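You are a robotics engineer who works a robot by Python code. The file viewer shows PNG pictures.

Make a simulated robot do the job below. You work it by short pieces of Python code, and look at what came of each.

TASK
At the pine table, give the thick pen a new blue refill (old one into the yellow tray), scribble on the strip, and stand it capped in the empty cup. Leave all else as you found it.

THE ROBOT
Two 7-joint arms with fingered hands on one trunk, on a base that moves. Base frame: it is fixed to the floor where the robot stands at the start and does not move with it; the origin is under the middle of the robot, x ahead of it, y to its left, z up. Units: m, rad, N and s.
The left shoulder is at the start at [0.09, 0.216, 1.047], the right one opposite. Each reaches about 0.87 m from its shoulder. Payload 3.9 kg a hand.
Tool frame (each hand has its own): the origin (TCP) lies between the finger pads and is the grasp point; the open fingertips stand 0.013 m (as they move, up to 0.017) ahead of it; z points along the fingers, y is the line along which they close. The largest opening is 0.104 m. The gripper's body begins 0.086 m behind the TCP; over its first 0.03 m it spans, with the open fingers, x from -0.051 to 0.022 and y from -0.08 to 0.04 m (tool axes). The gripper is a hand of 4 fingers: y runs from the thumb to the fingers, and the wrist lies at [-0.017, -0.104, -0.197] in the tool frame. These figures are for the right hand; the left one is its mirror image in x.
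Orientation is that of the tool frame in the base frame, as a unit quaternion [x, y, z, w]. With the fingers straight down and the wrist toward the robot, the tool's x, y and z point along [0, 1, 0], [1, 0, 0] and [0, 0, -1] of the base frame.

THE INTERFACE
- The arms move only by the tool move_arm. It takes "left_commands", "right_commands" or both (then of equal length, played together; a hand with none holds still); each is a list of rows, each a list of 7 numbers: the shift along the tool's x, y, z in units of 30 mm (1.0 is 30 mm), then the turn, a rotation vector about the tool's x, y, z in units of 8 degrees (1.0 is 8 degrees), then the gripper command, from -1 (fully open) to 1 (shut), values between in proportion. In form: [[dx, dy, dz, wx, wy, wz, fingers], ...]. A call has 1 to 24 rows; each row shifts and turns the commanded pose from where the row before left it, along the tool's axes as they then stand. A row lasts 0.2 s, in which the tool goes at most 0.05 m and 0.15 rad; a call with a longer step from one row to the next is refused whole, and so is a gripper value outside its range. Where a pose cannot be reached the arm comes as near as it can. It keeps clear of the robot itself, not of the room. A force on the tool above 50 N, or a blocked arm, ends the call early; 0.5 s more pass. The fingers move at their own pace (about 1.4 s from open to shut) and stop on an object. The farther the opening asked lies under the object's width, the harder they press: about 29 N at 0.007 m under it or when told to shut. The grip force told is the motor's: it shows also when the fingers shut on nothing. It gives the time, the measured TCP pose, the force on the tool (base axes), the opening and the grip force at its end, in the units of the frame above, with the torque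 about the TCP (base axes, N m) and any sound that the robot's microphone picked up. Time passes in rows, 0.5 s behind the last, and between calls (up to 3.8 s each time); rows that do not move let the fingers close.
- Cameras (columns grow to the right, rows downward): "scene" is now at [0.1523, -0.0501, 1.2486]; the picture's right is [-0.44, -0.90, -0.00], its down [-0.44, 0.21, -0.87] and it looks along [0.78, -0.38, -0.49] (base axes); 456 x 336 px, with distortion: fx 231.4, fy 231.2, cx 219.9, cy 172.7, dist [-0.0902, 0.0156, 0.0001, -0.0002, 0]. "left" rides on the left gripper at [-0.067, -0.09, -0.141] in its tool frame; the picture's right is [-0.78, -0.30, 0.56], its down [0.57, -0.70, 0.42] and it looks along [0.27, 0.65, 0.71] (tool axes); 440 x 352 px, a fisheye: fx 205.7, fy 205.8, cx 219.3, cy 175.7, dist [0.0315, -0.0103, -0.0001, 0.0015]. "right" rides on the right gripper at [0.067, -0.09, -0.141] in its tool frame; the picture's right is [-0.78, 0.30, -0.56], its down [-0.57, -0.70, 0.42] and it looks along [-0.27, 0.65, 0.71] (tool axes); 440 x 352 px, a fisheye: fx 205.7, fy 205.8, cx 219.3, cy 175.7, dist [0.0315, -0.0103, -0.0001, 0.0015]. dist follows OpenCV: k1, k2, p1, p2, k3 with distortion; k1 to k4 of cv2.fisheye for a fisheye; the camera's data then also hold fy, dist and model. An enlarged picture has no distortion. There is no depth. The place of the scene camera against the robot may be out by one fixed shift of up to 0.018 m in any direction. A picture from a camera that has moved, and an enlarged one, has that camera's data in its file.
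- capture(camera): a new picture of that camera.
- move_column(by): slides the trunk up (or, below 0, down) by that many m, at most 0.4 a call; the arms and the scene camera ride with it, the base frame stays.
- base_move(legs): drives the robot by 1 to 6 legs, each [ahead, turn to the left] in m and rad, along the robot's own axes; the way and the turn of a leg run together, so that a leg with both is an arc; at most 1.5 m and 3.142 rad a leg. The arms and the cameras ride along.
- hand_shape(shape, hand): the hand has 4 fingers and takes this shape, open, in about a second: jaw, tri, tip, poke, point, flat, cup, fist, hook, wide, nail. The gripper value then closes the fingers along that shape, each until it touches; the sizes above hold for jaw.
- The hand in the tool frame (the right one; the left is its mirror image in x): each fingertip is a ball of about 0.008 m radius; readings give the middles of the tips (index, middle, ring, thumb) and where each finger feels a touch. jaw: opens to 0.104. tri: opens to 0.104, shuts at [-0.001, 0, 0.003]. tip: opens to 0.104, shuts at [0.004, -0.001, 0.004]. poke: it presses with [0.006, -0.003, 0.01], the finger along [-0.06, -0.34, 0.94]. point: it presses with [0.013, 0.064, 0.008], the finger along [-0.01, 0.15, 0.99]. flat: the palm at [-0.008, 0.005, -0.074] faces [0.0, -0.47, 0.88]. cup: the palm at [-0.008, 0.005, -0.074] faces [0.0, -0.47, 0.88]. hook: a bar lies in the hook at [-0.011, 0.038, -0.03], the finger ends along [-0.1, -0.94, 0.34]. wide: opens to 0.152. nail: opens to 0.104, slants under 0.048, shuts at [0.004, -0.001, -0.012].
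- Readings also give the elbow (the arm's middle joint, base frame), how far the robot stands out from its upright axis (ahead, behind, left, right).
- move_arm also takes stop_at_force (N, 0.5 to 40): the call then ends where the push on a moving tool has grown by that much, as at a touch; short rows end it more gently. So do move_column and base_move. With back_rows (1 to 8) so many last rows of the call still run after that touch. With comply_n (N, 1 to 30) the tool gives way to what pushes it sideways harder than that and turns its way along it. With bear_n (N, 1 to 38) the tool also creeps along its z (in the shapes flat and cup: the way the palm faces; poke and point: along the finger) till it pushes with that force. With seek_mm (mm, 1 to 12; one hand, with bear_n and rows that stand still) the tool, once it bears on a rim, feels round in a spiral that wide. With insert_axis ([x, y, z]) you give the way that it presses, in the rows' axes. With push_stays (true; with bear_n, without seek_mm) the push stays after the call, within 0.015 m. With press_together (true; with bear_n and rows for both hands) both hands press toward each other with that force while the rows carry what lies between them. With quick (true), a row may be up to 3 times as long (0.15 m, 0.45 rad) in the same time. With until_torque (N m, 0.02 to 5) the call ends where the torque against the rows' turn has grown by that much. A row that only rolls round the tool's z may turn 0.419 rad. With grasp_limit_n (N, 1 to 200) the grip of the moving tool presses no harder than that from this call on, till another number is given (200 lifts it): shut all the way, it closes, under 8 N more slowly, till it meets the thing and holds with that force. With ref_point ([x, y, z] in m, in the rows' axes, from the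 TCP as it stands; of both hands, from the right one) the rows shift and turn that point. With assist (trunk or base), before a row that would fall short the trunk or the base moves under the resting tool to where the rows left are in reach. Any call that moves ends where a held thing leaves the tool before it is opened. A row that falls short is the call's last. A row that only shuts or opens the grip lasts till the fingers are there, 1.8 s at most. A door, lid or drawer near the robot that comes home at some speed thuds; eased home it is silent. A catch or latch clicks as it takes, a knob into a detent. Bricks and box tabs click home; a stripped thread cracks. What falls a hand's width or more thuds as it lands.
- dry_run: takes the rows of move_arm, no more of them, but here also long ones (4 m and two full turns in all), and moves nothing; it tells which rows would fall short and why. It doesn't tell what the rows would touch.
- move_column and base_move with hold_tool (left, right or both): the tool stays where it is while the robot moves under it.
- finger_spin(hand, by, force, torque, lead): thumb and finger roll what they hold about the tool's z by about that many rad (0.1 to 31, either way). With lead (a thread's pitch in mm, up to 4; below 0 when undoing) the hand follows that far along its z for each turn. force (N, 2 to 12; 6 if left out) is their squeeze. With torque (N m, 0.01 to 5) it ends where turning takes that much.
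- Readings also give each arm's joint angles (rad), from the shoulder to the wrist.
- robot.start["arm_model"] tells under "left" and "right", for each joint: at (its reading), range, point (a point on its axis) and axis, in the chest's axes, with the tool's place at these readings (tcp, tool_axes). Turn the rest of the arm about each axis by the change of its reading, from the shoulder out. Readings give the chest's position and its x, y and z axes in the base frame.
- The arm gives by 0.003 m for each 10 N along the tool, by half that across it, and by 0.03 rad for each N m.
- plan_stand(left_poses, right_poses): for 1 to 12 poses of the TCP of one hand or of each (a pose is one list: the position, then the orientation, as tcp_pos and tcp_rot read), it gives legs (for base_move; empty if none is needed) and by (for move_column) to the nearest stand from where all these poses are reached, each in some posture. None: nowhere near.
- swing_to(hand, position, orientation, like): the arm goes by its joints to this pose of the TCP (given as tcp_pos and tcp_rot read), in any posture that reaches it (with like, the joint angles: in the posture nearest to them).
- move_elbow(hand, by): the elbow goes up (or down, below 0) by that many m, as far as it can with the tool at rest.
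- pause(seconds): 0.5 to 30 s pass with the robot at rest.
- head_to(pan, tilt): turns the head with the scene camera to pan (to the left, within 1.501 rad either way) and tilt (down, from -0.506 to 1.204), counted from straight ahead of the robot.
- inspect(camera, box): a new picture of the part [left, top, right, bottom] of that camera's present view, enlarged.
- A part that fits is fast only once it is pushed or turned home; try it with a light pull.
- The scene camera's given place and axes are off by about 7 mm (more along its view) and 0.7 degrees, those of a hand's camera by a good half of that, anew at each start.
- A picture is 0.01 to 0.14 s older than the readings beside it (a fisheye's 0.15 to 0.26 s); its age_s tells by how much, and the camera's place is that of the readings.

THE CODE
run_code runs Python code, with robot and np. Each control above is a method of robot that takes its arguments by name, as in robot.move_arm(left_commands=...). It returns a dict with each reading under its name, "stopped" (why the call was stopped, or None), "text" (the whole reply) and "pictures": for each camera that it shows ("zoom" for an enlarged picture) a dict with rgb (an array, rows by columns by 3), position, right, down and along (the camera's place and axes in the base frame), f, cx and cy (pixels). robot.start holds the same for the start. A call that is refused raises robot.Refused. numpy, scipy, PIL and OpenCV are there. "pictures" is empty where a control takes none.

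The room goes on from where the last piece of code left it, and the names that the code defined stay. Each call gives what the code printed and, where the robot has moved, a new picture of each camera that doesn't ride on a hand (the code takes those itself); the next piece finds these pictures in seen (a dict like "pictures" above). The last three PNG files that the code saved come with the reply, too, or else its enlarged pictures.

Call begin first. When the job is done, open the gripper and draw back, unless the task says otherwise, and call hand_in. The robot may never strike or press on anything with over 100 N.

Request:
begin()

```text
The code runs in /workdir/runs/start0.
time: 0.0
left_tcp_pos: [0.5967, -0.029, 1.054]
left_tcp_rot: [0.707, 0.707, -0.001, 0.0]
left_contact_force: [-0.4, 0.0, 0.4]
left_torque: [0.0, 0.0, 0.01]
left_finger_gap: 0.1039
left_grip_force: 0.0
left_shape: jaw
left_fingertips: [[-0.0118, 0.0587, 0.0029], [0.0107, 0.0591, 0.0038], [0.0347, 0.0598, 0.0001], [-0.0005, -0.0602, 0.0008]]
left_joint angles: [1.815, 0.728, -1.084, 1.316, -1.852, 1.58, -2.19]
left_elbow: [0.3525, 0.2843, 1.1514]
right_tcp_pos: [0.3927, -0.4118, 0.9355]
right_tcp_rot: [0.707, 0.708, 0.0, 0.0]
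right_contact_force: [-0.1, -0.1, 0.4]
right_torque: [-0.01, -0.03, -0.02]
right_finger_gap: 0.1036
right_grip_force: 0.1
right_shape: jaw
right_fingertips: [[0.0117, 0.0584, 0.0026], [-0.0111, 0.0599, 0.0038], [-0.035, 0.0589, -0.0001], [0.0004, -0.06, 0.0003]]
right_joint angles: [-0.305, 1.065, 0.824, 2.463, 1.311, -1.66, 0.421]
right_elbow: [0.0267, -0.4838, 0.9033]
trunk travel left (down, up): [-0.475, 0.465]
robot x, y, heading: [-0.0028, -0.0009, -0.002]
stands out: [0.674, 0.235, 0.356, 0.559]
chest position: [-0.0004, 0.0005, 1.0226]
chest axes: [[1.0, 0.0, -0.0001], [0.0, 1.0, 0.0001], [0.0001, -0.0001, 1.0]]
head pan, tilt: [-0.456, 0.508]
at 0 s; pictures: scene
```

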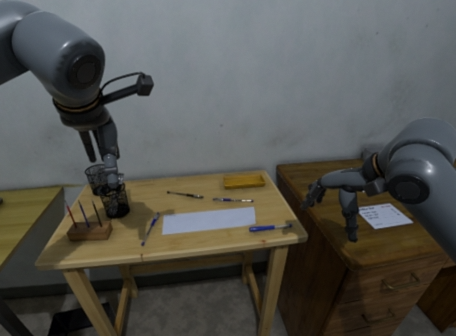

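```python
import json
print(robot.start.keys())
print({k:v for k,v in robot.start['pictures']['scene'].items() if k!='rgb'})
print(robot.start['arm_model'])
from PIL import Image
def save(p,name,scale=1):
    im=Image.fromarray(p['rgb'] if isinstance(p,dict) else p)
    if scale!=1: im=im.resize((int(im.width*scale),int(im.height*scale)),Image.LANCZOS)
    im.save(name)
r=robot.inspect(camera='scene',box=[30,150,180,270]); print(r['text']); save(r['pictures']['zoom'],'a.png')
r=robot.inspect(camera='scene',box=[150,150,310,270]); save(r['pictures']['zoom'],'b.png')
r=robot.inspect(camera='scene',box=[330,170,440,250]); save(r['pictures']['zoom'],'c.png')
print({k:v for k,v in r['pictures']['zoom'].items() if k!='rgb'}, r['pictures']['zoom']['rgb'].shape)
```

```text
dict_keys(['stopped', 'text', 'time', 'left_tcp_pos', 'left_tcp_rot', 'left_contact_force', 'left_torque', 'left_finger_gap', 'left_grip_force', 'left_shape', 'left_fingertips', 'left_joint angles', 'left_elbow', 'right_tcp_pos', 'right_tcp_rot', 'right_contact_force', 'right_torque', 'right_finger_gap', 'right_grip_force', 'right_shape', 'right_fingertips', 'right_joint angles', 'right_elbow', 'trunk travel left (down, up)', 'robot x, y, heading', 'stands out', 'chest position', 'chest axes', 'head pan, tilt', 'pictures', 'arm_model'])
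{'position': array([ 0.1523, -0.0501,  1.2486]), 'right': array([-4.393e-01, -8.984e-01, -1.000e-04]), 'down': array([-0.4374,  0.2139, -0.8734]), 'along': array([ 0.7847, -0.3837, -0.4869]), 'f': 231.4, 'cx': 219.9, 'cy': 172.7, 'fy': 231.2, 'dist': array([-0.0902,  0.0156,  0.0001, -0.0002,  0.    ]), 'model': 'radial', 'age_s': 0.022}
{'left': {'at': [1.81497, 0.72833, -1.08315, 1.31528, -1.85127, 1.58005, -2.18986], 'range': [[-1.15192, 2.96706], [-0.40143, 2.56563], [-2.56563, 2.56563], [0.03491, 2.51327], [-2.86234, 2.86234], [-2.00713, 2.00713], [-3.00197, 3.00197]], 'point': [[0.0699, 0.1537, 0.0001], [0.0898, 0.2156, 0.0244], [0.1664, 0.2444, 0.0533], [0.3522, 0.2839, 0.1291], [0.4258, 0.2117, 0.1755], [0.4919, -0.0128, 0.228], [0.525, -0.0128, 0.1841]], 'axis': [[0.0, -0.9554, -0.2954], [-0.2419, -0.2866, 0.927], [-0.8827, -0.3318, -0.3329], [0.4025, -0.1679, -0.8999], [-0.4578, 0.8143, -0.3568], [0.6503, 0.5804, 0.4902], [-0.6019, 0.0, 0.7986]], 'slides': [False, False, False, False, False, False, False], 'tcp': [0.5963, -0.0296, 0.0315], 'tool_axes': [[-0.0001, 1.0, -0.0001], [1.0, 0.0001, 0.0001], [0.0001, -0.0001, -1.0]]}, 'right': {'at': [-0.30631, 1.06552, 0.82362, 2.46231, 1.31057, -1.65981, 0.42028], 'range': [[-1.15192, 2.96706], [-0.40143, 2.56563], [-2.56563, 2.56563], [0.03491, 2.51327], [-2.86234, 2.86234], [-2.00713, 2.00713], [-3.00197, 3.00197]], 'point': [[0.0699, -0.1534, 0.0001], [0.0637, -0.2226, 0.001], [0.0448, -0.2977, -0.0382], [0.0247, -0.4854, -0.117], [0.1125, -0.4669, -0.0483], [0.2885, -0.4286, 0.1101], [0.3216, -0.4286, 0.0662]], 'axis': [[0.0, -0.9553, 0.2956], [-0.9535, 0.0891, 0.2879], [-0.2173, -0.8652, -0.4519], [-0.5577, -0.2699, 0.7849], [0.6724, 0.4076, 0.6179], [0.3268, -0.9124, 0.2463], [0.6018, 0.0, -0.7986]], 'slides':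 [False, False, False, False, False, False, False], 'tcp': [0.3929, -0.4119, -0.0865], 'tool_axes': [[-0.001, 1.0, -0.0008], [1.0, 0.001, 0.0], [0.0, -0.0008, -1.0]]}}
2.58 times; it has an f, cx and cy of its own
{'position': array([ 0.1523, -0.0501,  1.2486]), 'right': array([-4.393e-01, -8.984e-01, -1.000e-04]), 'down': array([-0.4374,  0.2139, -0.8734]), 'along': array([ 0.7847, -0.3837, -0.4869]), 'f': 819.4, 'cx': -398.5, 'cy': 22.1, 'age_s': 0.022} (334, 456, 3)
at 0 s; pictures: a.png, b.png, c.png
```

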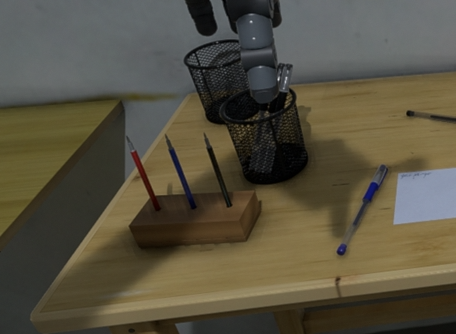

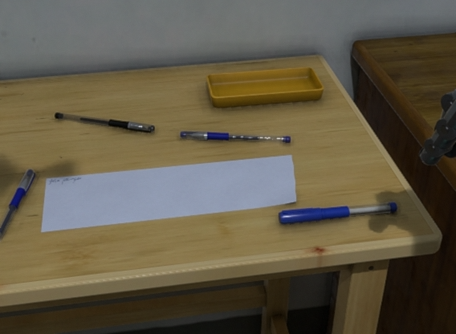

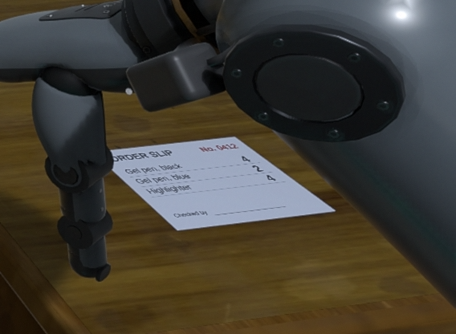

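```python
r=robot.inspect(camera='scene',box=[240,205,310,250]); print(r['text']); save(r['pictures']['zoom'],'a.png',2)
r=robot.inspect(camera='scene',box=[55,185,135,250]); save(r['pictures']['zoom'],'b.png',2)
r=robot.inspect(camera='scene',box=[125,175,265,255]); save(r['pictures']['zoom'],'c.png',2)
```

```text
6.32 times; it has an f, cx and cy of its own
at 0 s; pictures: a.png, b.png, c.png
```

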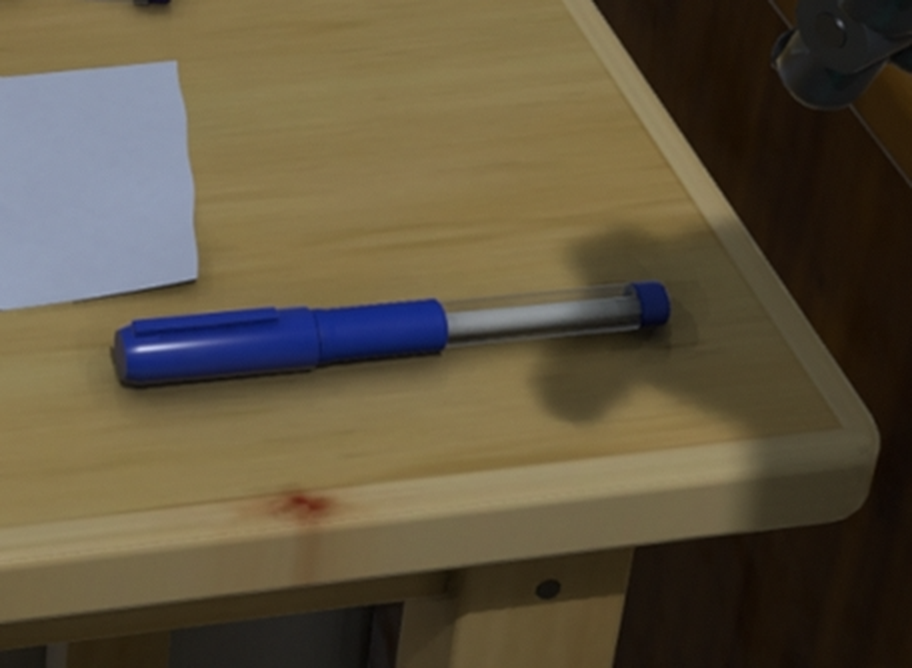

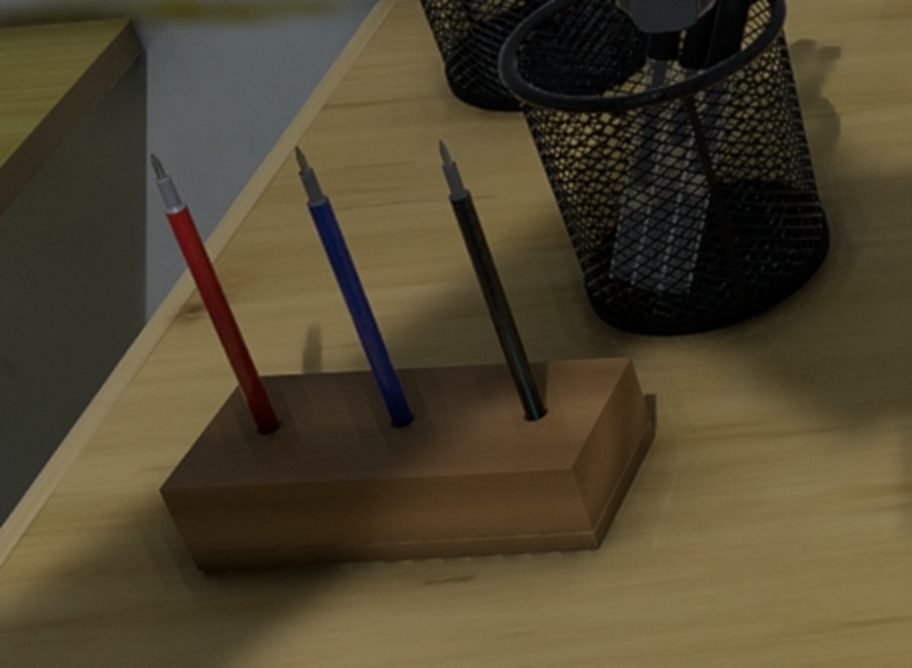

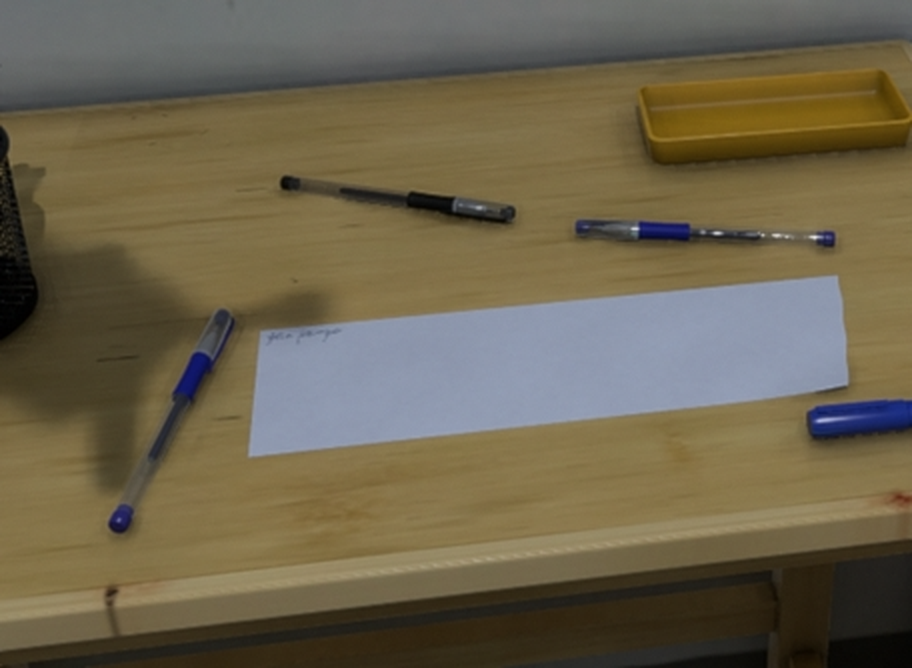

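```python
import cv2
from scipy.spatial.transform import Rotation as Rot
def ray(p,u,v):
    f=p['f']; fy=p.get('fy',f)
    K=np.array([[f,0,p['cx']],[0,fy,p['cy']],[0,0,1.]])
    pt=np.array([[[u,v]]],float)
    if 'dist' in p and p['dist'] is not None:
        if 'fish' in str(p.get('model')):
            n=cv2.fisheye.undistortPoints(pt,K,np.array(p['dist'],float)[:4])[0,0]
        else:
            n=cv2.undistortPoints(pt,K,np.array(p['dist'],float))[0,0]
    else: n=np.array([(u-p['cx'])/f,(v-p['cy'])/fy])
    d=n[0]*np.array(p['right'])+n[1]*np.array(p['down'])+np.array(p['along'])
    return np.array(p['position'],float),d/np.linalg.norm(d)
def proj(p,X):
    X=np.array(X,float)-p['position']
    c=np.array([X@p['right'],X@p['down'],X@p['along']])
    f=p['f']; fy=p.get('fy',f)
    K=np.array([[f,0,p['cx']],[0,fy,p['cy']],[0,0,1.]])
    if 'dist' in p and p['dist'] is not None:
        if 'fish' in str(p.get('model')):
            return cv2.fisheye.projectPoints(c.reshape(1,1,3),np.zeros(3),np.zeros(3),K,np.array(p['dist'],float)[:4])[0][0,0]
        return cv2.projectPoints(c.reshape(1,1,3),np.zeros(3),np.zeros(3),K,np.array(p['dist'],float))[0][0,0]
    return np.array([f*c[0]/c[2]+p['cx'],fy*c[1]/c[2]+p['cy']])
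def onz(p,u,v,z):
    o,d=ray(p,u,v); return o+d*(z-o[2])/d[2]
def tri(rays):
    A=np.zeros((3,3));b=np.zeros(3)
    for o,d in rays:
        M=np.eye(3)-np.outer(d,d);A+=M;b+=M@o
    X=np.linalg.solve(A,b)
    return X,[float(np.linalg.norm(np.cross(X-o,d))) for o,d in rays]
np.set_printoptions(precision=4,suppress=True)
S0=robot.start['pictures']['scene']
L0=robot.capture(camera='left')['pictures']['left']; R0=robot.capture(camera='right')['pictures']['right']
print({k:v for k,v in L0.items() if k!='rgb'})
save(L0,'a.png',2);save(R0,'b.png',2);save(S0,'c.png',2)
```

```text
{'position': array([ 0.5068, -0.0985,  1.1955]), 'right': array([-0.2962, -0.7749, -0.5584]), 'down': array([-0.7016,  0.5732, -0.4233]), 'along': array([ 0.6481,  0.2664, -0.7135]), 'f': 205.7, 'cx': 219.3, 'cy': 175.7, 'fy': 205.8, 'dist': array([ 0.0315, -0.0103, -0.0001,  0.0015]), 'model': 'fisheye', 'age_s': 0.161}
at 0 s; pictures: a.png, b.png, c.png
```

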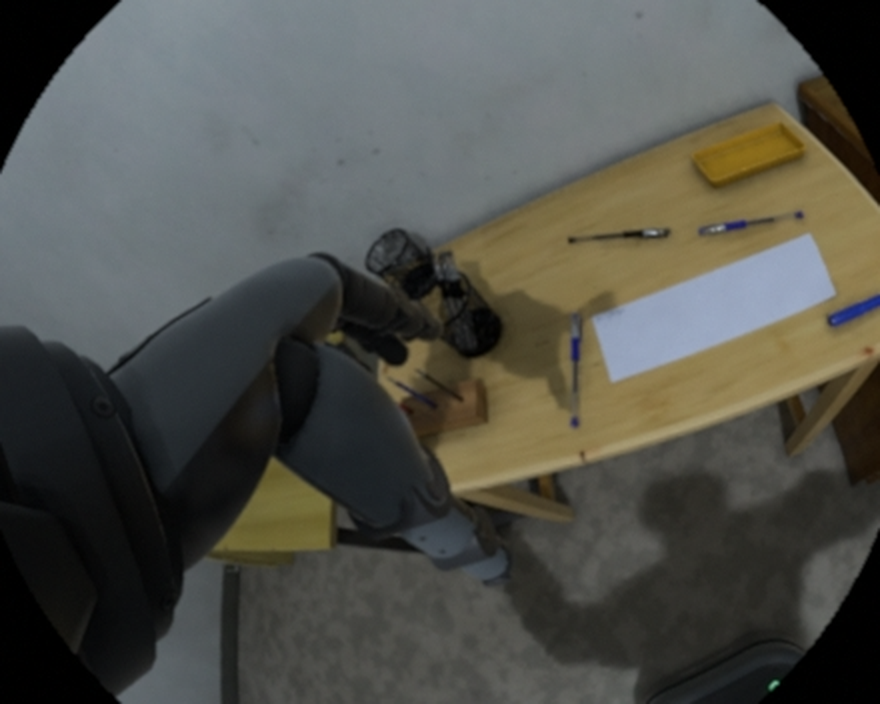

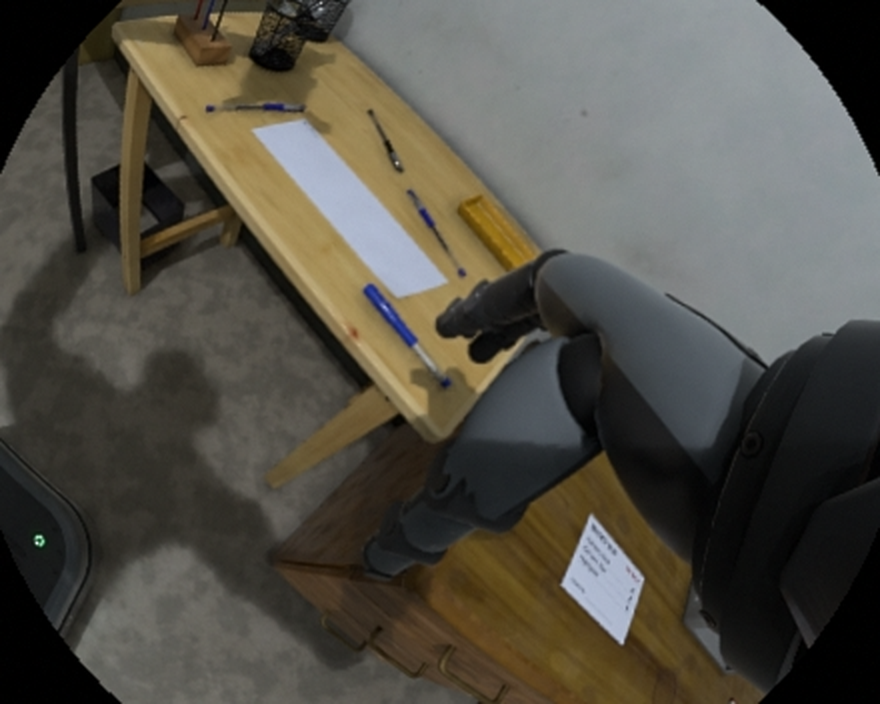

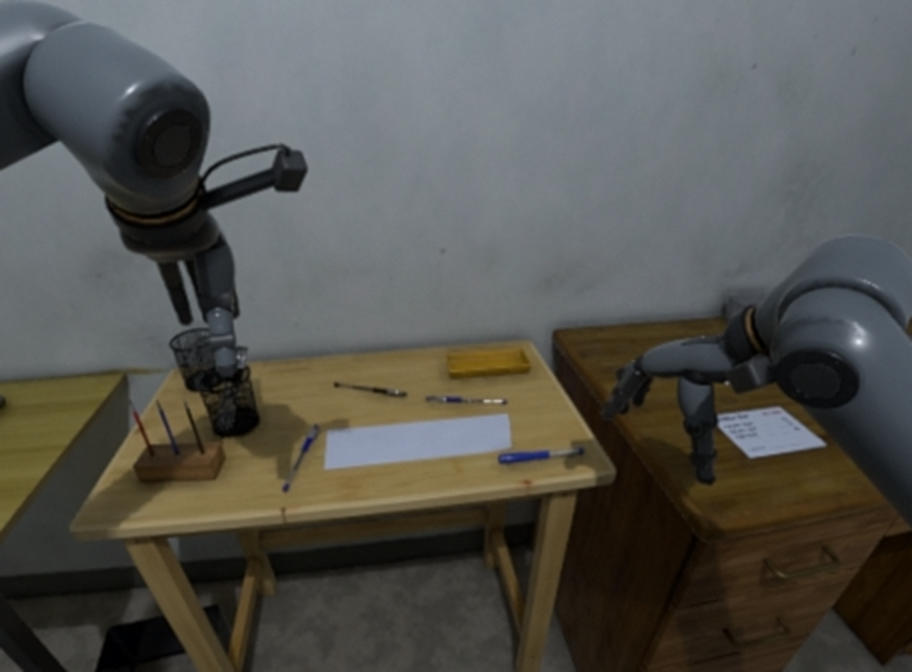

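```python
pts={'strip FL(far left)':[(S0,327,429),(L0,592,318),(R0,305,119)],
'strip NL':[(S0,325,469),(L0,613,382),(R0,252,130)],
'strip FR':[(S0,509,415),(L0,810,234),(R0,447,282)],
'strip NR':[(S0,511,449),(L0,836,294),(R0,398,297)],
'thin blue tail':[(S0,286,488),(L0,575,423),(R0,209,108)],
'thick cap end':[(S0,500,459),(L0,829,321),(R0,368,287)],
'thick tail':[(S0,584,451),(R0,448,385)],
}
for k,v in pts.items():
    X,e=tri([ray(p,(u-.5)/2,(w-.5)/2) for p,u,w in v]);print(k,X,np.round(e,4))
```

```text
strip FL(far left) [ 0.8018 -0.1441  0.7461] [0.0102 0.0043 0.0071]
strip NL [ 0.7127 -0.1176  0.7432] [0.0115 0.004  0.0084]
strip FR [ 0.7022 -0.4441  0.7437] [0.0135 0.0057 0.0087]
strip NR [ 0.6239 -0.3988  0.7455] [0.0126 0.0039 0.0095]
thin blue tail [ 0.694  -0.0545  0.748 ] [0.0122 0.0043 0.0085]
thick cap end [ 0.6058 -0.3647  0.7499] [0.012  0.005  0.0085]
thick tail [ 0.5342 -0.4747  0.7812] [0.0088 0.0088]
at 0 s; pictures: none, as the robot has not moved
```

```python
zt=0.745
for k,(p,u,v) in {'NLc':(S0,70,530),'NRc':(S0,616,472),'FRc':(S0,530,341),'FLc':(S0,176,366),'NRc_R':(R0,432,438),'NLc_R':(R0,113,22),'FRc_L':(L0,775,102),'knot_L':(L0,583,452),'knot2_L':(L0,868,350),'knot_R':(R0,183,117),'knot2_R':(R0,354,332),
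 'tray_L':(L0,750,160),'cup1_L':(L0,473,332),'cup2_L':(L0,418,278),'block_L':(L0,447,412),'cap_R':(R0,368,287),'tail_R':(R0,448,385)}.items():
    print(k,onz(p,u/2,v/2,zt))
r=robot.inspect(camera='right',box=[170,130,240,205]); save(r['pictures']['zoom'],'a.png',2)
r=robot.inspect(camera='left',box=[175,105,265,190]); save(r['pictures']['zoom'],'b.png',2)
```

```text
NLc [0.7218 0.2301 0.745 ]
NRc [ 0.4912 -0.5138  0.745 ]
FRc [ 0.892  -0.6409  0.745 ]
FLc [1.1296 0.0966 0.745 ]
NRc_R [ 0.5068 -0.4985  0.745 ]
NLc_R [0.7592 0.2505 0.745 ]
FRc_L [ 0.9168 -0.6389  0.745 ]
knot_L [ 0.6625 -0.0431  0.745 ]
knot2_L [ 0.5539 -0.376   0.745 ]
knot_R [ 0.6678 -0.0402  0.745 ]
knot2_R [ 0.5594 -0.377   0.745 ]
tray_L [ 0.8548 -0.4873  0.745 ]
cup1_L [0.9063 0.0076 0.745 ]
cup2_L [1.0909 0.0512 0.745 ]
block_L [0.8145 0.0933 0.745 ]
cap_R [ 0.6214 -0.363   0.745 ]
tail_R [ 0.5748 -0.4944  0.745 ]
at 0 s; pictures: a.png, b.png
```

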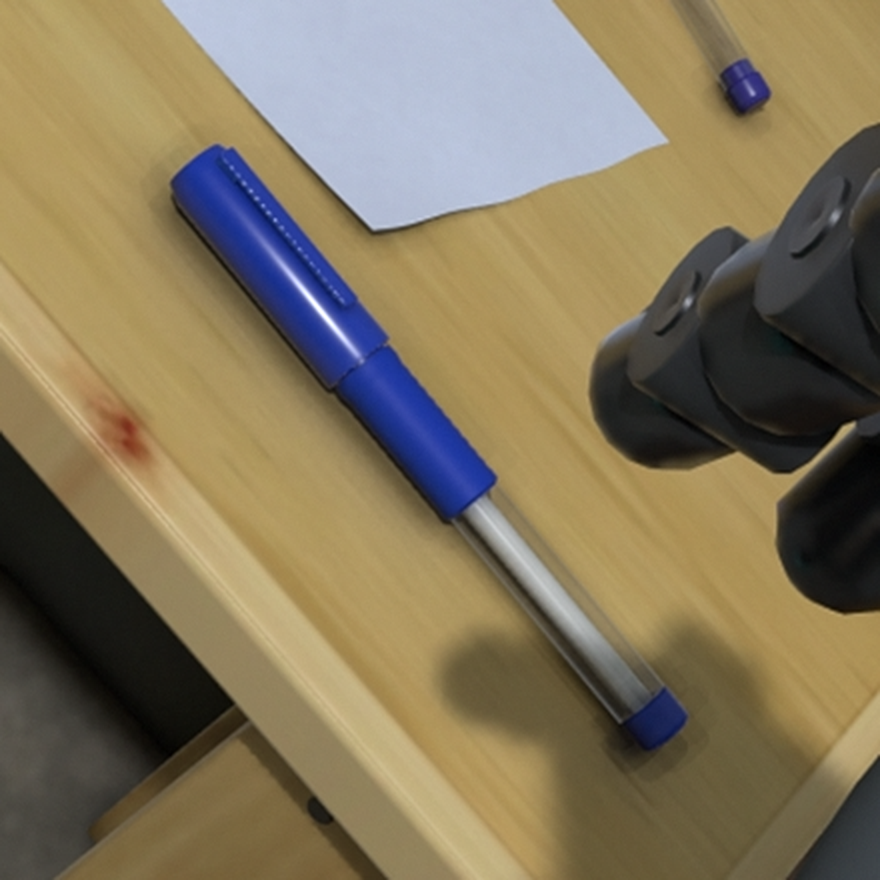

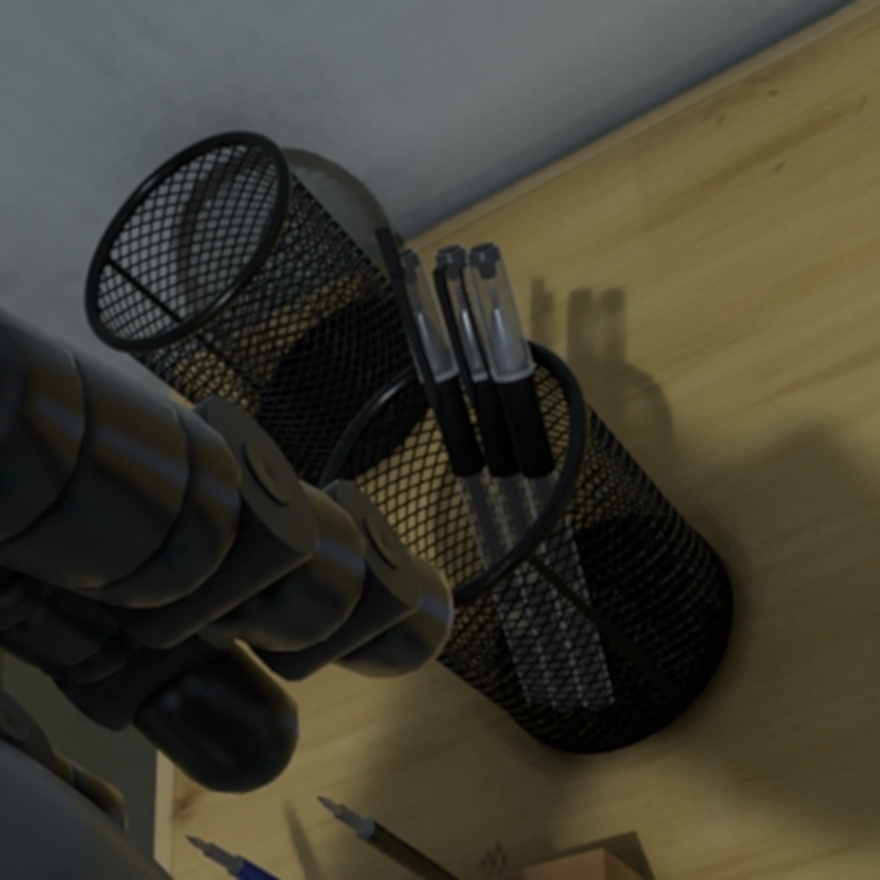

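```python
ST={}
def upd(r):
    for k,v in r.items():
        if k not in('pictures','text'): ST[k]=v
    return r
upd(robot.start)
def brief(r,hands=('left','right')):
    print('t',r.get('time'),'stopped:',r.get('stopped'))
    for h in hands:
        if h+'_tcp_pos' in r:
            print(' ',h,np.array(r[h+'_tcp_pos']),np.array(r[h+'_tcp_rot']),'F',r.get(h+'_contact_force'),'T',r.get(h+'_torque'),'gap',r.get(h+'_finger_gap'),'gf',r.get(h+'_grip_force'))
r=upd(robot.move_column(by=0.10)); brief(r)
r=upd(robot.base_move(legs=[[0,-0.07],[0.27,0],[0,-0.25]])); print(r['text'])
r=upd(robot.head_to(pan=0,tilt=0.8))
```

```text
t 1.8 stopped: None
  left [ 0.5958 -0.0289  1.1514] [ 0.707  0.707 -0.001  0.   ] F [0.4, 0.3, -0.3] T [-0.02, 0.01, -0.01] gap 0.1039 gf 0.1
  right [ 0.3938 -0.4129  1.0344] [0.707 0.708 0.    0.   ] F [-0.6, -0.8, -0.9] T [0.02, -0.01, -0.03] gap 0.1036 gf 0.0
time: 5.6
left_tcp_pos: [0.8241, -0.2347, 1.1542]
left_tcp_rot: [0.811, 0.585, 0.0, -0.001]
left_contact_force: [-0.1, -0.2, 0.6]
left_torque: [-0.04, -0.01, 0.03]
left_finger_gap: 0.1039
left_grip_force: 0.1
left_shape: jaw
left_fingertips: [[-0.0118, 0.0587, 0.0029], [0.0107, 0.0591, 0.0038], [0.0347, 0.0598, 0.0001], [-0.0005, -0.0602, 0.0008]]
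left_joint angles: [1.813, 0.728, -1.082, 1.316, -1.854, 1.581, -2.19]
left_elbow: [0.6921, 0.1409, 1.251]
right_tcp_pos: [0.5105, -0.5337, 1.035]
right_tcp_rot: [0.811, 0.585, 0.0, 0.0]
right_contact_force: [0.4, 0.2, 0.1]
right_torque: [0.0, 0.0, -0.02]
right_finger_gap: 0.1035
right_grip_force: 0.1
right_shape: jaw
right_fingertips: [[0.0117, 0.0584, 0.0026], [-0.0111, 0.0599, 0.0038], [-0.036, 0.0606, -0.0002], [0.0004, -0.06, 0.0003]]
right_joint angles: [-0.307, 1.065, 0.824, 2.463, 1.311, -1.66, 0.419]
right_elbow: [0.134, -0.4868, 1.0064]
trunk travel left (down, up): [-0.575, 0.365]
robot x, y, heading: [0.2676, -0.0176, -0.319]
stands out: [0.674, 0.239, 0.357, 0.558]
chest position: [0.2663, -0.0189, 1.1221]
chest axes: [[0.9492, -0.3146, -0.0003], [0.3146, 0.9492, 0.0], [0.0003, -0.0001, 1.0]]
head pan, tilt: [-0.456, 0.508]
at 7 s; pictures: scene
```

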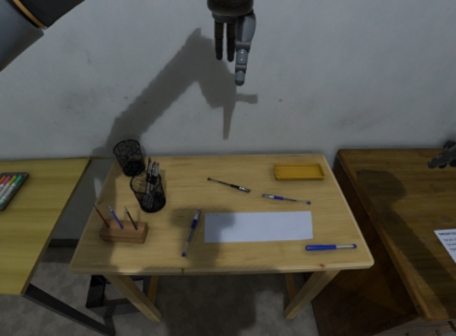

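```python
HD=-0.32
U=np.array([np.cos(HD),np.sin(HD),0]);W=np.array([-np.sin(HD),np.cos(HD),0]);Z=np.array([0,0,1.])
def T(u,w,z): return u*U+w*W+z*Z
def toT(p): return np.array([p@U,p@W,p[2]])
def Rz(a): return Rot.from_rotvec([0,0,a]).as_matrix()
def Rax(ax,a): return Rot.from_rotvec(np.array(ax,float)/np.linalg.norm(ax)*a).as_matrix()
RDOWN=np.column_stack([W,U,-Z])
G={'left':-1.0,'right':-1.0}
def pose(h): return np.array(ST[h+'_tcp_pos'],float),Rot.from_quat(ST[h+'_tcp_rot']).as_matrix()
def mkrows(p0,R0,p1,R1,g,step=0.03,astep=0.12,n=None):
    rv=Rot.from_matrix(R0.T@R1).as_rotvec()
    if n is None: n=max(1,int(np.ceil(np.linalg.norm(p1-p0)/step)),int(np.ceil(np.linalg.norm(rv)/astep)))
    rows=[];R=R0.copy();dR=Rot.from_rotvec(rv/n).as_matrix()
    for i in range(n):
        d=R.T@(p1-p0)/n
        rows.append([*map(float,d/0.03),*map(float,rv/n/np.radians(8)),float(g)]);R=R@dR
    return rows
def arm(h,rows,**kw):
    r=upd(robot.move_arm(**{h+'_commands':rows},**kw));G[h]=rows[-1][6];return r
def goto(h,p=None,R=None,g=None,step=0.03,astep=0.12,v=True,**kw):
    p0,R0=pose(h)
    p=p0 if p is None else np.array(p,float);R=R0 if R is None else R
    g=G[h] if g is None else g
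    rows=mkrows(p0,R0,p,R,g,step,astep)
    for i in range(0,len(rows),24):
        r=arm(h,rows[i:i+24],**kw)
        if r['stopped']: break
    if v: show(h,r,p,R)
    return r
def show(h,r,p=None,R=None):
    p1,R1=pose(h)
    s=f"{h} T={toT(p1)} F={toT(np.array(r[h+'_contact_force']))} tq={toT(np.array(r[h+'_torque']))} gap={r[h+'_finger_gap']} gf={r[h+'_grip_force']}"
    if p is not None: s+=f" err={toT(p1-p)*1000}mm {np.linalg.norm(Rot.from_matrix(R.T@R1).as_rotvec()):.3f}rad"
    print(s,'stopped:',r['stopped'])
    extra=[l for l in r['text'].split('\n') if not any(l.startswith(k) for k in ('time','left_','right_','trunk travel','robot x','stands out','chest','head pan'))]
    extra+=[l for l in r['text'].split('\n') if l.startswith(h+'_') and 'touch' in l]
    if extra: print('   ',extra)
def dry(h,p,R,frm=None):
    p0,R0=pose(h) if frm is None else frm
    r=robot.dry_run(**{h+'_commands':mkrows(p0,R0,np.array(p),R,G[h],0.05,0.15)[:24]});print(r['text']);return r
def cam(c): return robot.capture(camera=c)['pictures'][c]
def zoom(c,box): return robot.inspect(camera=c,box=[int(round(b)) for b in box])['pictures']['zoom']
def zat(c,X,half=35,name=None,scale=2):
    p=cam(c);u,v=proj(p,X);H,Wd=p['rgb'].shape[:2]
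    u=min(max(u,half),Wd-half);v=min(max(v,half),H-half)
    z=zoom(c,[u-half,v-half,u+half,v+half])
    if name: save(z,name,scale)
    return z
def gcmd(gap): return float(np.clip(1-2*gap/0.104,-1,1))
pc=np.array([0.591,-0.427,0.753]);print(toT(pc))
r=goto('right',T(0.68,-0.27,0.88),RDOWN)
Z1=zat('right',pc,50,'a.png');save(cam('right'),'b.png',2)
print({k:v for k,v in Z1.items() if k!='rgb'})
```

```text
[ 0.6953 -0.2194  0.753 ]
right T=[ 0.6665 -0.3142  0.968 ] F=[-0.1286 -1.2014  0.9   ] tq=[-0.019  -0.0063  0.02  ] gap=0.1035 gf=0.1 err=[-13.5298 -44.201   88.    ]mm 0.009rad stopped: None
    ['right hand out of reach, approached as far as the arm can: row 3 (row 3: joint 1, 4 at its end (1 is at the shoulder); short by 0.01 m and 0.0 rad)', "right joints allow a turn about the tool's z of: [0.0, -3.665]"]
{'position': array([ 0.4702, -0.4175,  1.109 ]), 'right': array([ 0.0455, -0.8319,  0.5531]), 'down': array([-0.8461, -0.3265, -0.4214]), 'along': array([ 0.5311, -0.4488, -0.7187]), 'f': 620.4, 'cx': 614.1, 'cy': 102.5, 'age_s': 0.191}
at 8 s; pictures: scene, a.png, b.png
```

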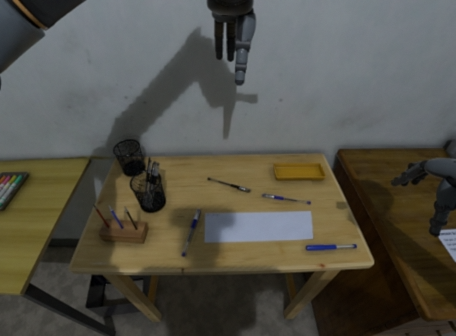

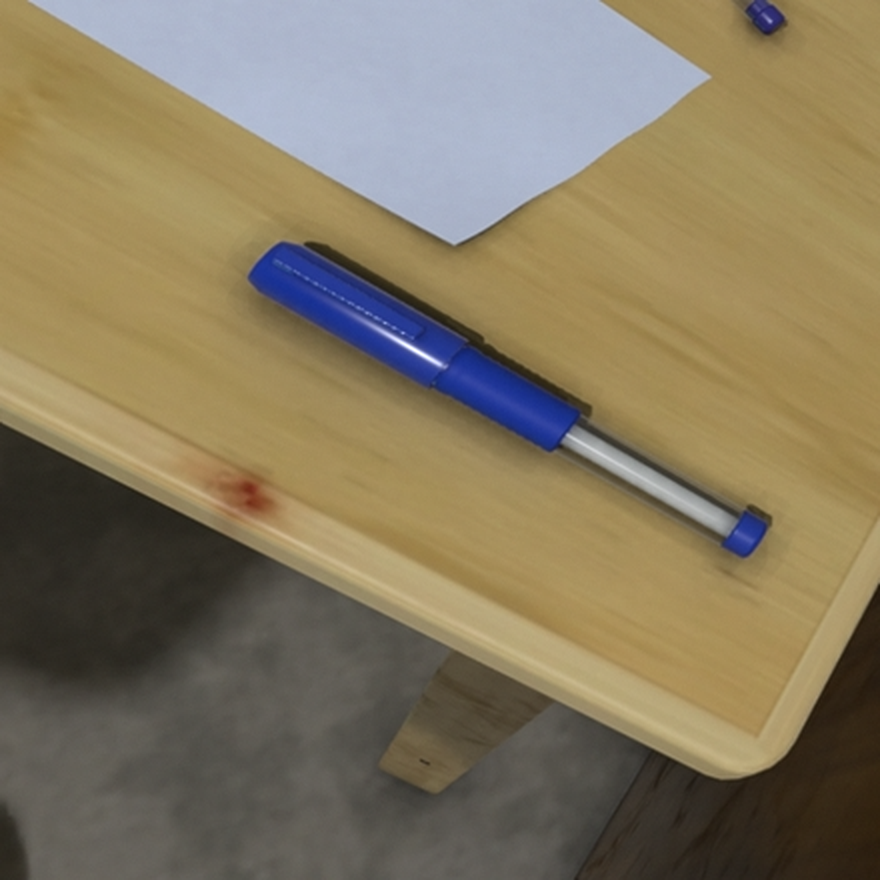

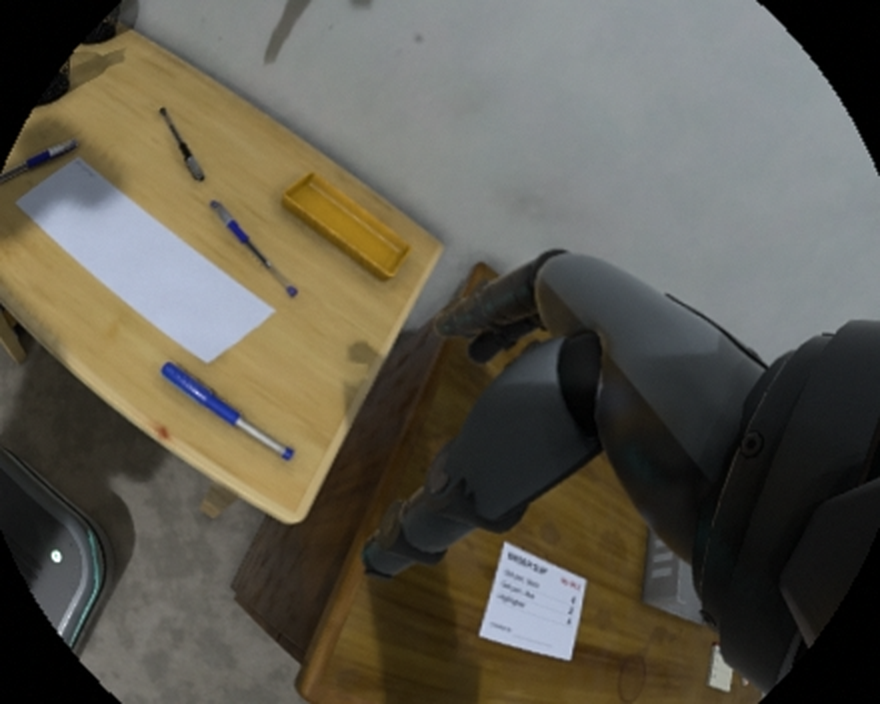

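```python
from scipy.optimize import least_squares
AM=robot.start['arm_model']
def fk(h,q,chest=None,full=False):
    m=AM[h];R=np.eye(3);t=np.zeros(3);P=[]
    for i in range(7):
        a=np.array(m['axis'][i]);p=np.array(m['point'][i])
        P.append(R@p+t)
        Ri=Rax(a,q[i]-m['at'][i]);ti=p-Ri@p
        t=R@ti+t;R=R@Ri
    tp=R@np.array(m['tcp'])+t;Rt=R@np.array(m['tool_axes']).T
    cp,cR=chest if chest is not None else (np.array(ST['chest position']),np.array(ST['chest axes']).T)
    if full: return cp+cR@tp,cR@Rt,[cp+cR@x for x in P]
    return cp+cR@tp,cR@Rt
for h in('left','right'):
    p,R,P=fk(h,ST[h+'_joint angles'],full=True);print(h,p,pose(h)[0],Rot.from_matrix(R.T@pose(h)[1]).as_rotvec(),ST[h+'_joint angles']);print([toT(x) for x in P])
def ik(h,p,R,q0,chest=None,wm=0.02):
    rg=np.array(AM[h]['range']);mid=rg.mean(1);hw=(rg[:,1]-rg[:,0])/2
    def f(q):
        a,b=fk(h,q,chest);return np.r_[(a-p)*10,Rot.from_matrix(R.T@b).as_rotvec()*2,wm*((q-mid)/hw)**3]
    s=least_squares(f,np.clip(q0,rg[:,0]+1e-3,rg[:,1]-1e-3),bounds=(rg[:,0],rg[:,1]),max_nfev=60)
    e=np.linalg.norm(f(s.x)[:6]);return s.x,e,float(np.min(np.minimum(s.x-rg[:,0],rg[:,1]-s.x)))
def iks(h,p,R,chest=None,n=10,seed=0):
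    rg=np.array(AM[h]['range']);rs=np.random.RandomState(seed);out=[]
    for i in range(n):
        q,e,m=ik(h,p,R,np.array(ST[h+'_joint angles']) if i==0 else rs.uniform(rg[:,0],rg[:,1]),chest)
        if e<0.01 and not any(np.abs(q-o[0]).max()<0.3 for o in out): out.append((q,m))
    return sorted(out,key=lambda o:-o[1])
def pik(h,p,R,chest=None,n=10):
    o=iks(h,p,R,chest,n)
    for q,m in o: print('   ',np.round(q,2),'margin %.2f'%m,'elbow',np.round(toT(fk(h,q,chest,True)[2][3]),2))
    if not o: print('    none')
    return o
RUP=np.column_stack([Z,U,W])
import time;t0=time.time()
print('right pick');pik('right',T(0.70,-0.24,0.755),RDOWN)
print('right hold');pik('right',T(0.75,0.03,0.88),RUP)
print('left work');pik('left',T(0.75,0.03,0.96),RDOWN)
print(time.time()-t0)
```

```text
left [ 0.8216 -0.2352  1.1539] [ 0.8225 -0.2339  1.1538] [0.0008 0.0021 0.0028] [1.806, 0.724, -1.066, 1.316, -1.862, 1.59, -2.192]
[array([0.3283, 0.2191, 1.1218]), array([0.3483, 0.281 , 1.1459]), array([0.4252, 0.3096, 1.1741]), array([0.6116, 0.3488, 1.2486]), array([0.6848, 0.2766, 1.2957]), array([0.7497, 0.0523, 1.3504]), array([0.7828, 0.0522, 1.3065])]
right [ 0.533  -0.5074  0.9674] [ 0.5338 -0.5079  0.968 ] [ 0.0022 -0.0003  0.0023] [-1.154, 1.429, 1.094, 2.508, 1.278, -0.962, 0.656]
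[array([ 0.3282, -0.088 ,  1.1216]), array([ 0.3094, -0.1539,  1.1333]), array([ 0.2754, -0.2333,  1.1421]), array([ 0.2236, -0.4301,  1.1633]), array([ 0.3326, -0.4004,  1.1582]), array([ 0.5623, -0.332 ,  1.1645]), array([ 0.5952, -0.3316,  1.1205])]
right pick
    [ 0.05  1.59 -0.48  2.12 -2.34  0.71 -2.21] margin 0.39 elbow [ 0.36 -0.45  1.11]
    [-0.31  0.33 -0.06  2.28  0.22 -1.29  0.18] margin 0.24 elbow [ 0.26 -0.25  0.85]
    [-0.31  1.16 -0.33  2.3   0.35 -0.95  0.91] margin 0.21 elbow [ 0.29 -0.42  1.  ]
    [ 0.4   1.71 -1.22  2.31  0.15 -0.66  1.6 ] margin 0.21 elbow [ 0.37 -0.44  1.14]
    [-1.15  2.35  0.24  2.14 -0.19 -0.47  2.38] margin 0.01 elbow [ 0.45 -0.39  1.24]
    [ 2.97  2.32  2.51  2.21  0.19 -0.71  1.27] margin 0.00 elbow [ 0.33 -0.43  1.1 ]
right hold
    [ 0.72  1.21 -1.3   1.81 -2.15 -0.52 -1.41] margin 0.70 elbow [ 0.48 -0.4   1.05]
    [ 0.11  0.96 -0.81  2.07  0.63  0.18  1.64] margin 0.44 elbow [ 0.38 -0.38  0.94]
left work
    [ 1.94  0.82 -1.63  1.88 -1.84  1.22 -1.58] margin 0.63 elbow [0.6  0.36 1.27]
    [ 2.06  0.84 -1.86  2.24  1.16 -1.14  1.96] margin 0.27 elbow [0.58 0.36 1.3 ]
    [ 0.55 -0.18 -0.64  1.97 -0.29 -2.01  0.66] margin 0.00 elbow [0.49 0.2  0.89]
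4.620582580566406
at 8 s; pictures: none, as the robot has not moved
```

```python
def swing(h,p,R,like=None):
    kw={} if like is None else {'like':[float(x) for x in like]}
    r=upd(robot.swing_to(hand=h,position=[float(x) for x in p],orientation=[float(x) for x in Rot.from_matrix(R).as_quat()],**kw))
    show(h,r,p,R);print('   q',ST[h+'_joint angles']);return r
p=T(0.75,-0.28,0.85)
q,e,m=ik('right',p,RDOWN,np.array([-0.1,1.0,-0.4,2.2,0.35,-1.0,0.9]));print(q,e,m)
r=swing('right',p,RDOWN,q)
Z2=zat('right',pc,60,'a.png');save(cam('right'),'b.png',2)
```

```text
[-0.1957  1.5644 -0.1657  2.2902  0.7999 -0.8577  0.9525] 0.00015561731820657823 0.2230986182963548
right T=[ 0.7498 -0.2813  0.8502] F=[-0.0326 -0.5375 -0.4   ] tq=[ 0.    0.   -0.02] gap=0.1035 gf=0.1 err=[-0.241  -1.3326  0.2   ]mm 0.008rad stopped: None
   q [-0.204, 1.555, -0.15, 2.292, 0.808, -0.873, 0.942]
at 11 s; pictures: scene, a.png, b.png
```

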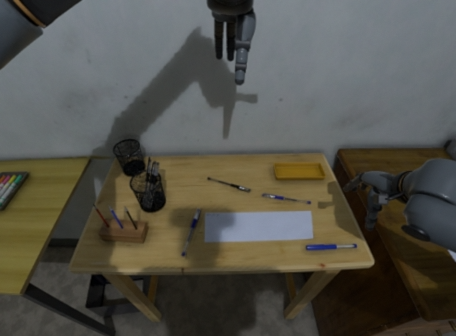

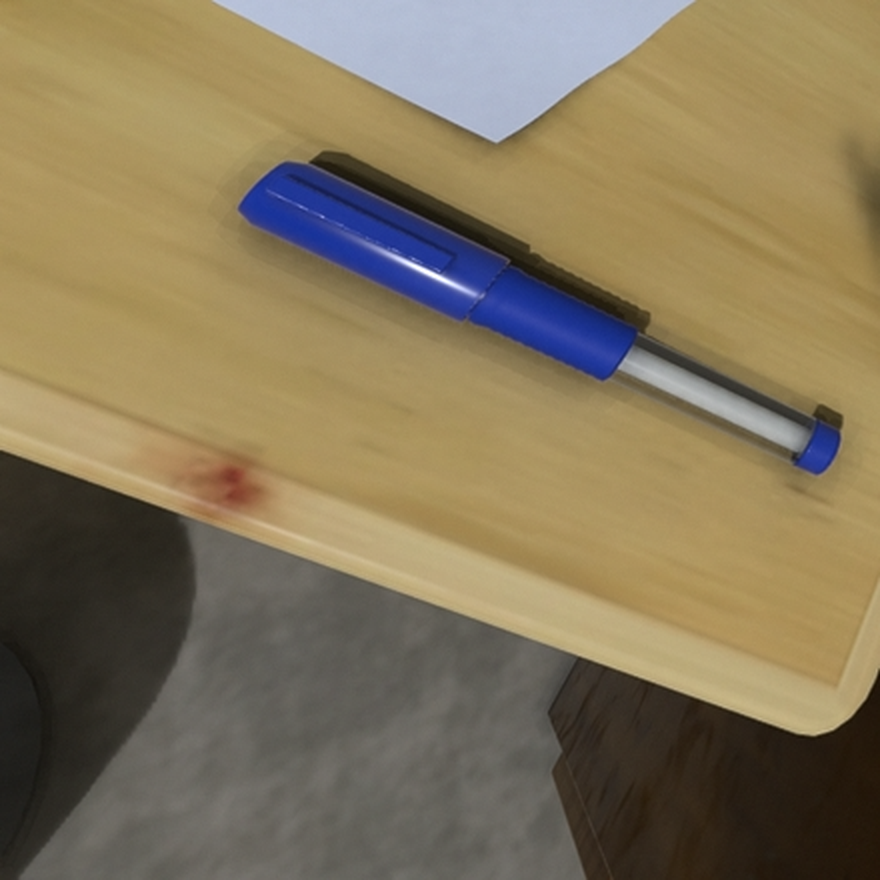

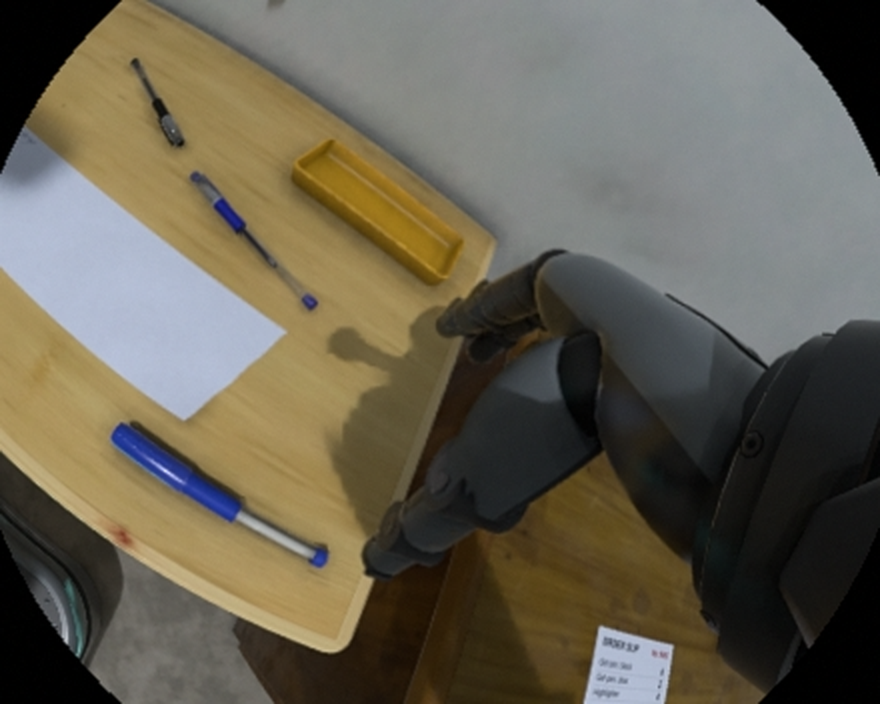

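```python
CORN={'FL':(np.array([0.8018,-0.1441,0.745]),U+W),'NL':(np.array([0.7127,-0.1176,0.745]),-U+W),'FR':(np.array([0.7022,-0.4441,0.745]),U-W),'NR':(np.array([0.6239,-0.3988,0.745]),-U-W)}
OBS=[]
def corner_obs(c,tag=None):
    p=cam(c);H,Wd=p['rgb'].shape[:2];got=[]
    for k,(X,dg) in CORN.items():
        if (X-p['position'])@p['along']<0.05: continue
        u,v=proj(p,X)
        if not(25<u<Wd-25 and 25<v<H-25): continue
        if c!='scene' and np.hypot(u-220,v-176)>215: continue
        hf=24
        z=zoom(c,[u-hf,v-hf,u+hf,v+hf]);im=cv2.GaussianBlur(z['rgb'].astype(np.float32),(0,0),1.0)
        s=(im[...,2]-im[...,0])/(im.sum(2)+1)
        m=((s>-0.02)&(s<0.12)&(im.sum(2)>200)).astype(np.uint8)
        m=cv2.morphologyEx(m,cv2.MORPH_OPEN,np.ones((3,3),np.uint8))
        n,lab,st,_=cv2.connectedComponentsWithStats(m)
        if n<2: continue
        i=1+np.argmax(st[1:,4])
        cs=max(cv2.findContours((lab==i).astype(np.uint8),cv2.RETR_EXTERNAL,cv2.CHAIN_APPROX_NONE)[0],key=len)[:,0].astype(float)
        d=((cs[:,0]-z['cx'])/z['f'])[:,None]*z['right']+((cs[:,1]-z['cy'])/z['f'])[:,None]*z['down']+z['along']
        P=z['position']+d*((X[2]-z['position'][2])/d[:,2])[:,None]
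        j=np.argmax(P@dg)
        if np.linalg.norm(P[j]-X)>0.025: continue
        OBS.append(dict(c=c,k=k,z={a:b for a,b in z.items() if a!='rgb'},uv=cs[j]));got.append((k,np.round(toT(P[j])[:2],4)))
    print(c,got)
corner_obs('right');corner_obs('left');corner_obs('scene')
for (u,w,z,yaw,tx,ty) in [(0.78,-0.2,0.85,0,0,0),(0.85,-0.12,0.86,0.5,0,0),(0.80,-0.12,0.88,0.9,0.0,0.0),(0.80,-0.1,0.95,0.4,0.5,0),(0.80,-0.05,0.88,0.0,0.6,0),(0.80,-0.1,0.85,-0.3,0.3,0.3)]:
    R=Rz(yaw)@Rax(U,tx)@Rax(W,ty)@RDOWN
    goto('right',T(u,w,z),R);corner_obs('right')
```

```text
right [('FR', array([ 0.8157, -0.1981])), ('NR', array([ 0.7241, -0.1786]))]
left [('FL', array([0.8093, 0.119 ])), ('NL', array([0.7155, 0.1173])), ('FR', array([ 0.8115, -0.1958]))]
scene [('FL', array([0.7981, 0.1077])), ('NL', array([0.7045, 0.1059])), ('FR', array([ 0.8027, -0.2083])), ('NR', array([ 0.7132, -0.1907]))]
right T=[ 0.7803 -0.199   0.8501] F=[-0.4106  0.2853  0.6   ] tq=[ 0.0221 -0.0032  0.01  ] gap=0.1035 gf=0.1 err=[0.3243 0.9597 0.1   ]mm 0.006rad stopped: None
    ["right joints allow a turn about the tool's z of: [1.92, -3.84]"]
right [('FR', array([ 0.8136, -0.1985])), ('NR', array([ 0.7224, -0.1799]))]
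right T=[ 0.8491 -0.1198  0.8611] F=[-0.7583  0.3808  0.7   ] tq=[ 0.0221 -0.0348  0.01  ] gap=0.1035 gf=0.2 err=[-0.9155  0.2126  1.1   ]mm 0.005rad stopped: None
    ["right joints allow a turn about the tool's z of: [2.443, -3.316]"]
right [('FL', array([0.8111, 0.1208])), ('FR', array([ 0.812 , -0.1964]))]
right T=[ 0.7995 -0.1201  0.8793] F=[ 0.7583 -0.3808 -0.3   ] tq=[-0.0063  0.019   0.    ] gap=0.1035 gf=0.1 err=[-0.5323 -0.1116 -0.7   ]mm 0.005rad stopped: None
    ["right joints allow a turn about the tool's z of: [2.618, -3.142]"]
right [('FL', array([0.8089, 0.1225])), ('NL', array([0.7147, 0.1199])), ('FR', array([ 0.8111, -0.1942])), ('NR', array([ 0.7203, -0.1757]))]
right T=[ 0.8007 -0.099   0.9496] F=[ 0.1887 -0.5695 -0.5   ] tq=[0.0063 0.0126 0.    ] gap=0.1035 gf=0.1 err=[ 0.6748  1.042  -0.4   ]mm 0.009rad stopped: None
    ["right joints allow a turn about the tool's z of: [3.142, -3.142]"]
right [('FL', array([0.8127, 0.126 ])), ('NL', array([0.7173, 0.1264])), ('FR', array([ 0.8093, -0.1931]))]
right T=[ 0.8018 -0.0515  0.88  ] F=[0.7274 0.0303 0.2   ] tq=[ 0.0253 -0.0127 -0.02  ] gap=0.1035 gf=0.2 err=[ 1.8015 -1.4942  0.    ]mm 0.007rad stopped: None
    ["right joints allow a turn about the tool's z of: [1.92, -0.524]"]
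right [('FL', array([0.8154, 0.1217])), ('NL', array([0.7208, 0.1205])), ('FR', array([ 0.8124, -0.195 ]))]
right T=[ 0.7989 -0.0996  0.8504] F=[ 0.0635  0.1264 -0.2   ] tq=[-0.0095 -0.0031  0.    ] gap=0.1035 gf=0.1 err=[-1.1287  0.4443  0.4   ]mm 0.005rad stopped: None
    ["right joints allow a turn about the tool's z of: [1.92, -3.84]"]
right [('FL', array([0.8105, 0.1049])), ('NL', array([0.7189, 0.106 ])), ('NR', array([ 0.7166, -0.1859]))]
at 19 s; pictures: scene, 066_zoom.png, 067_zoom.png, 068_zoom.png
```

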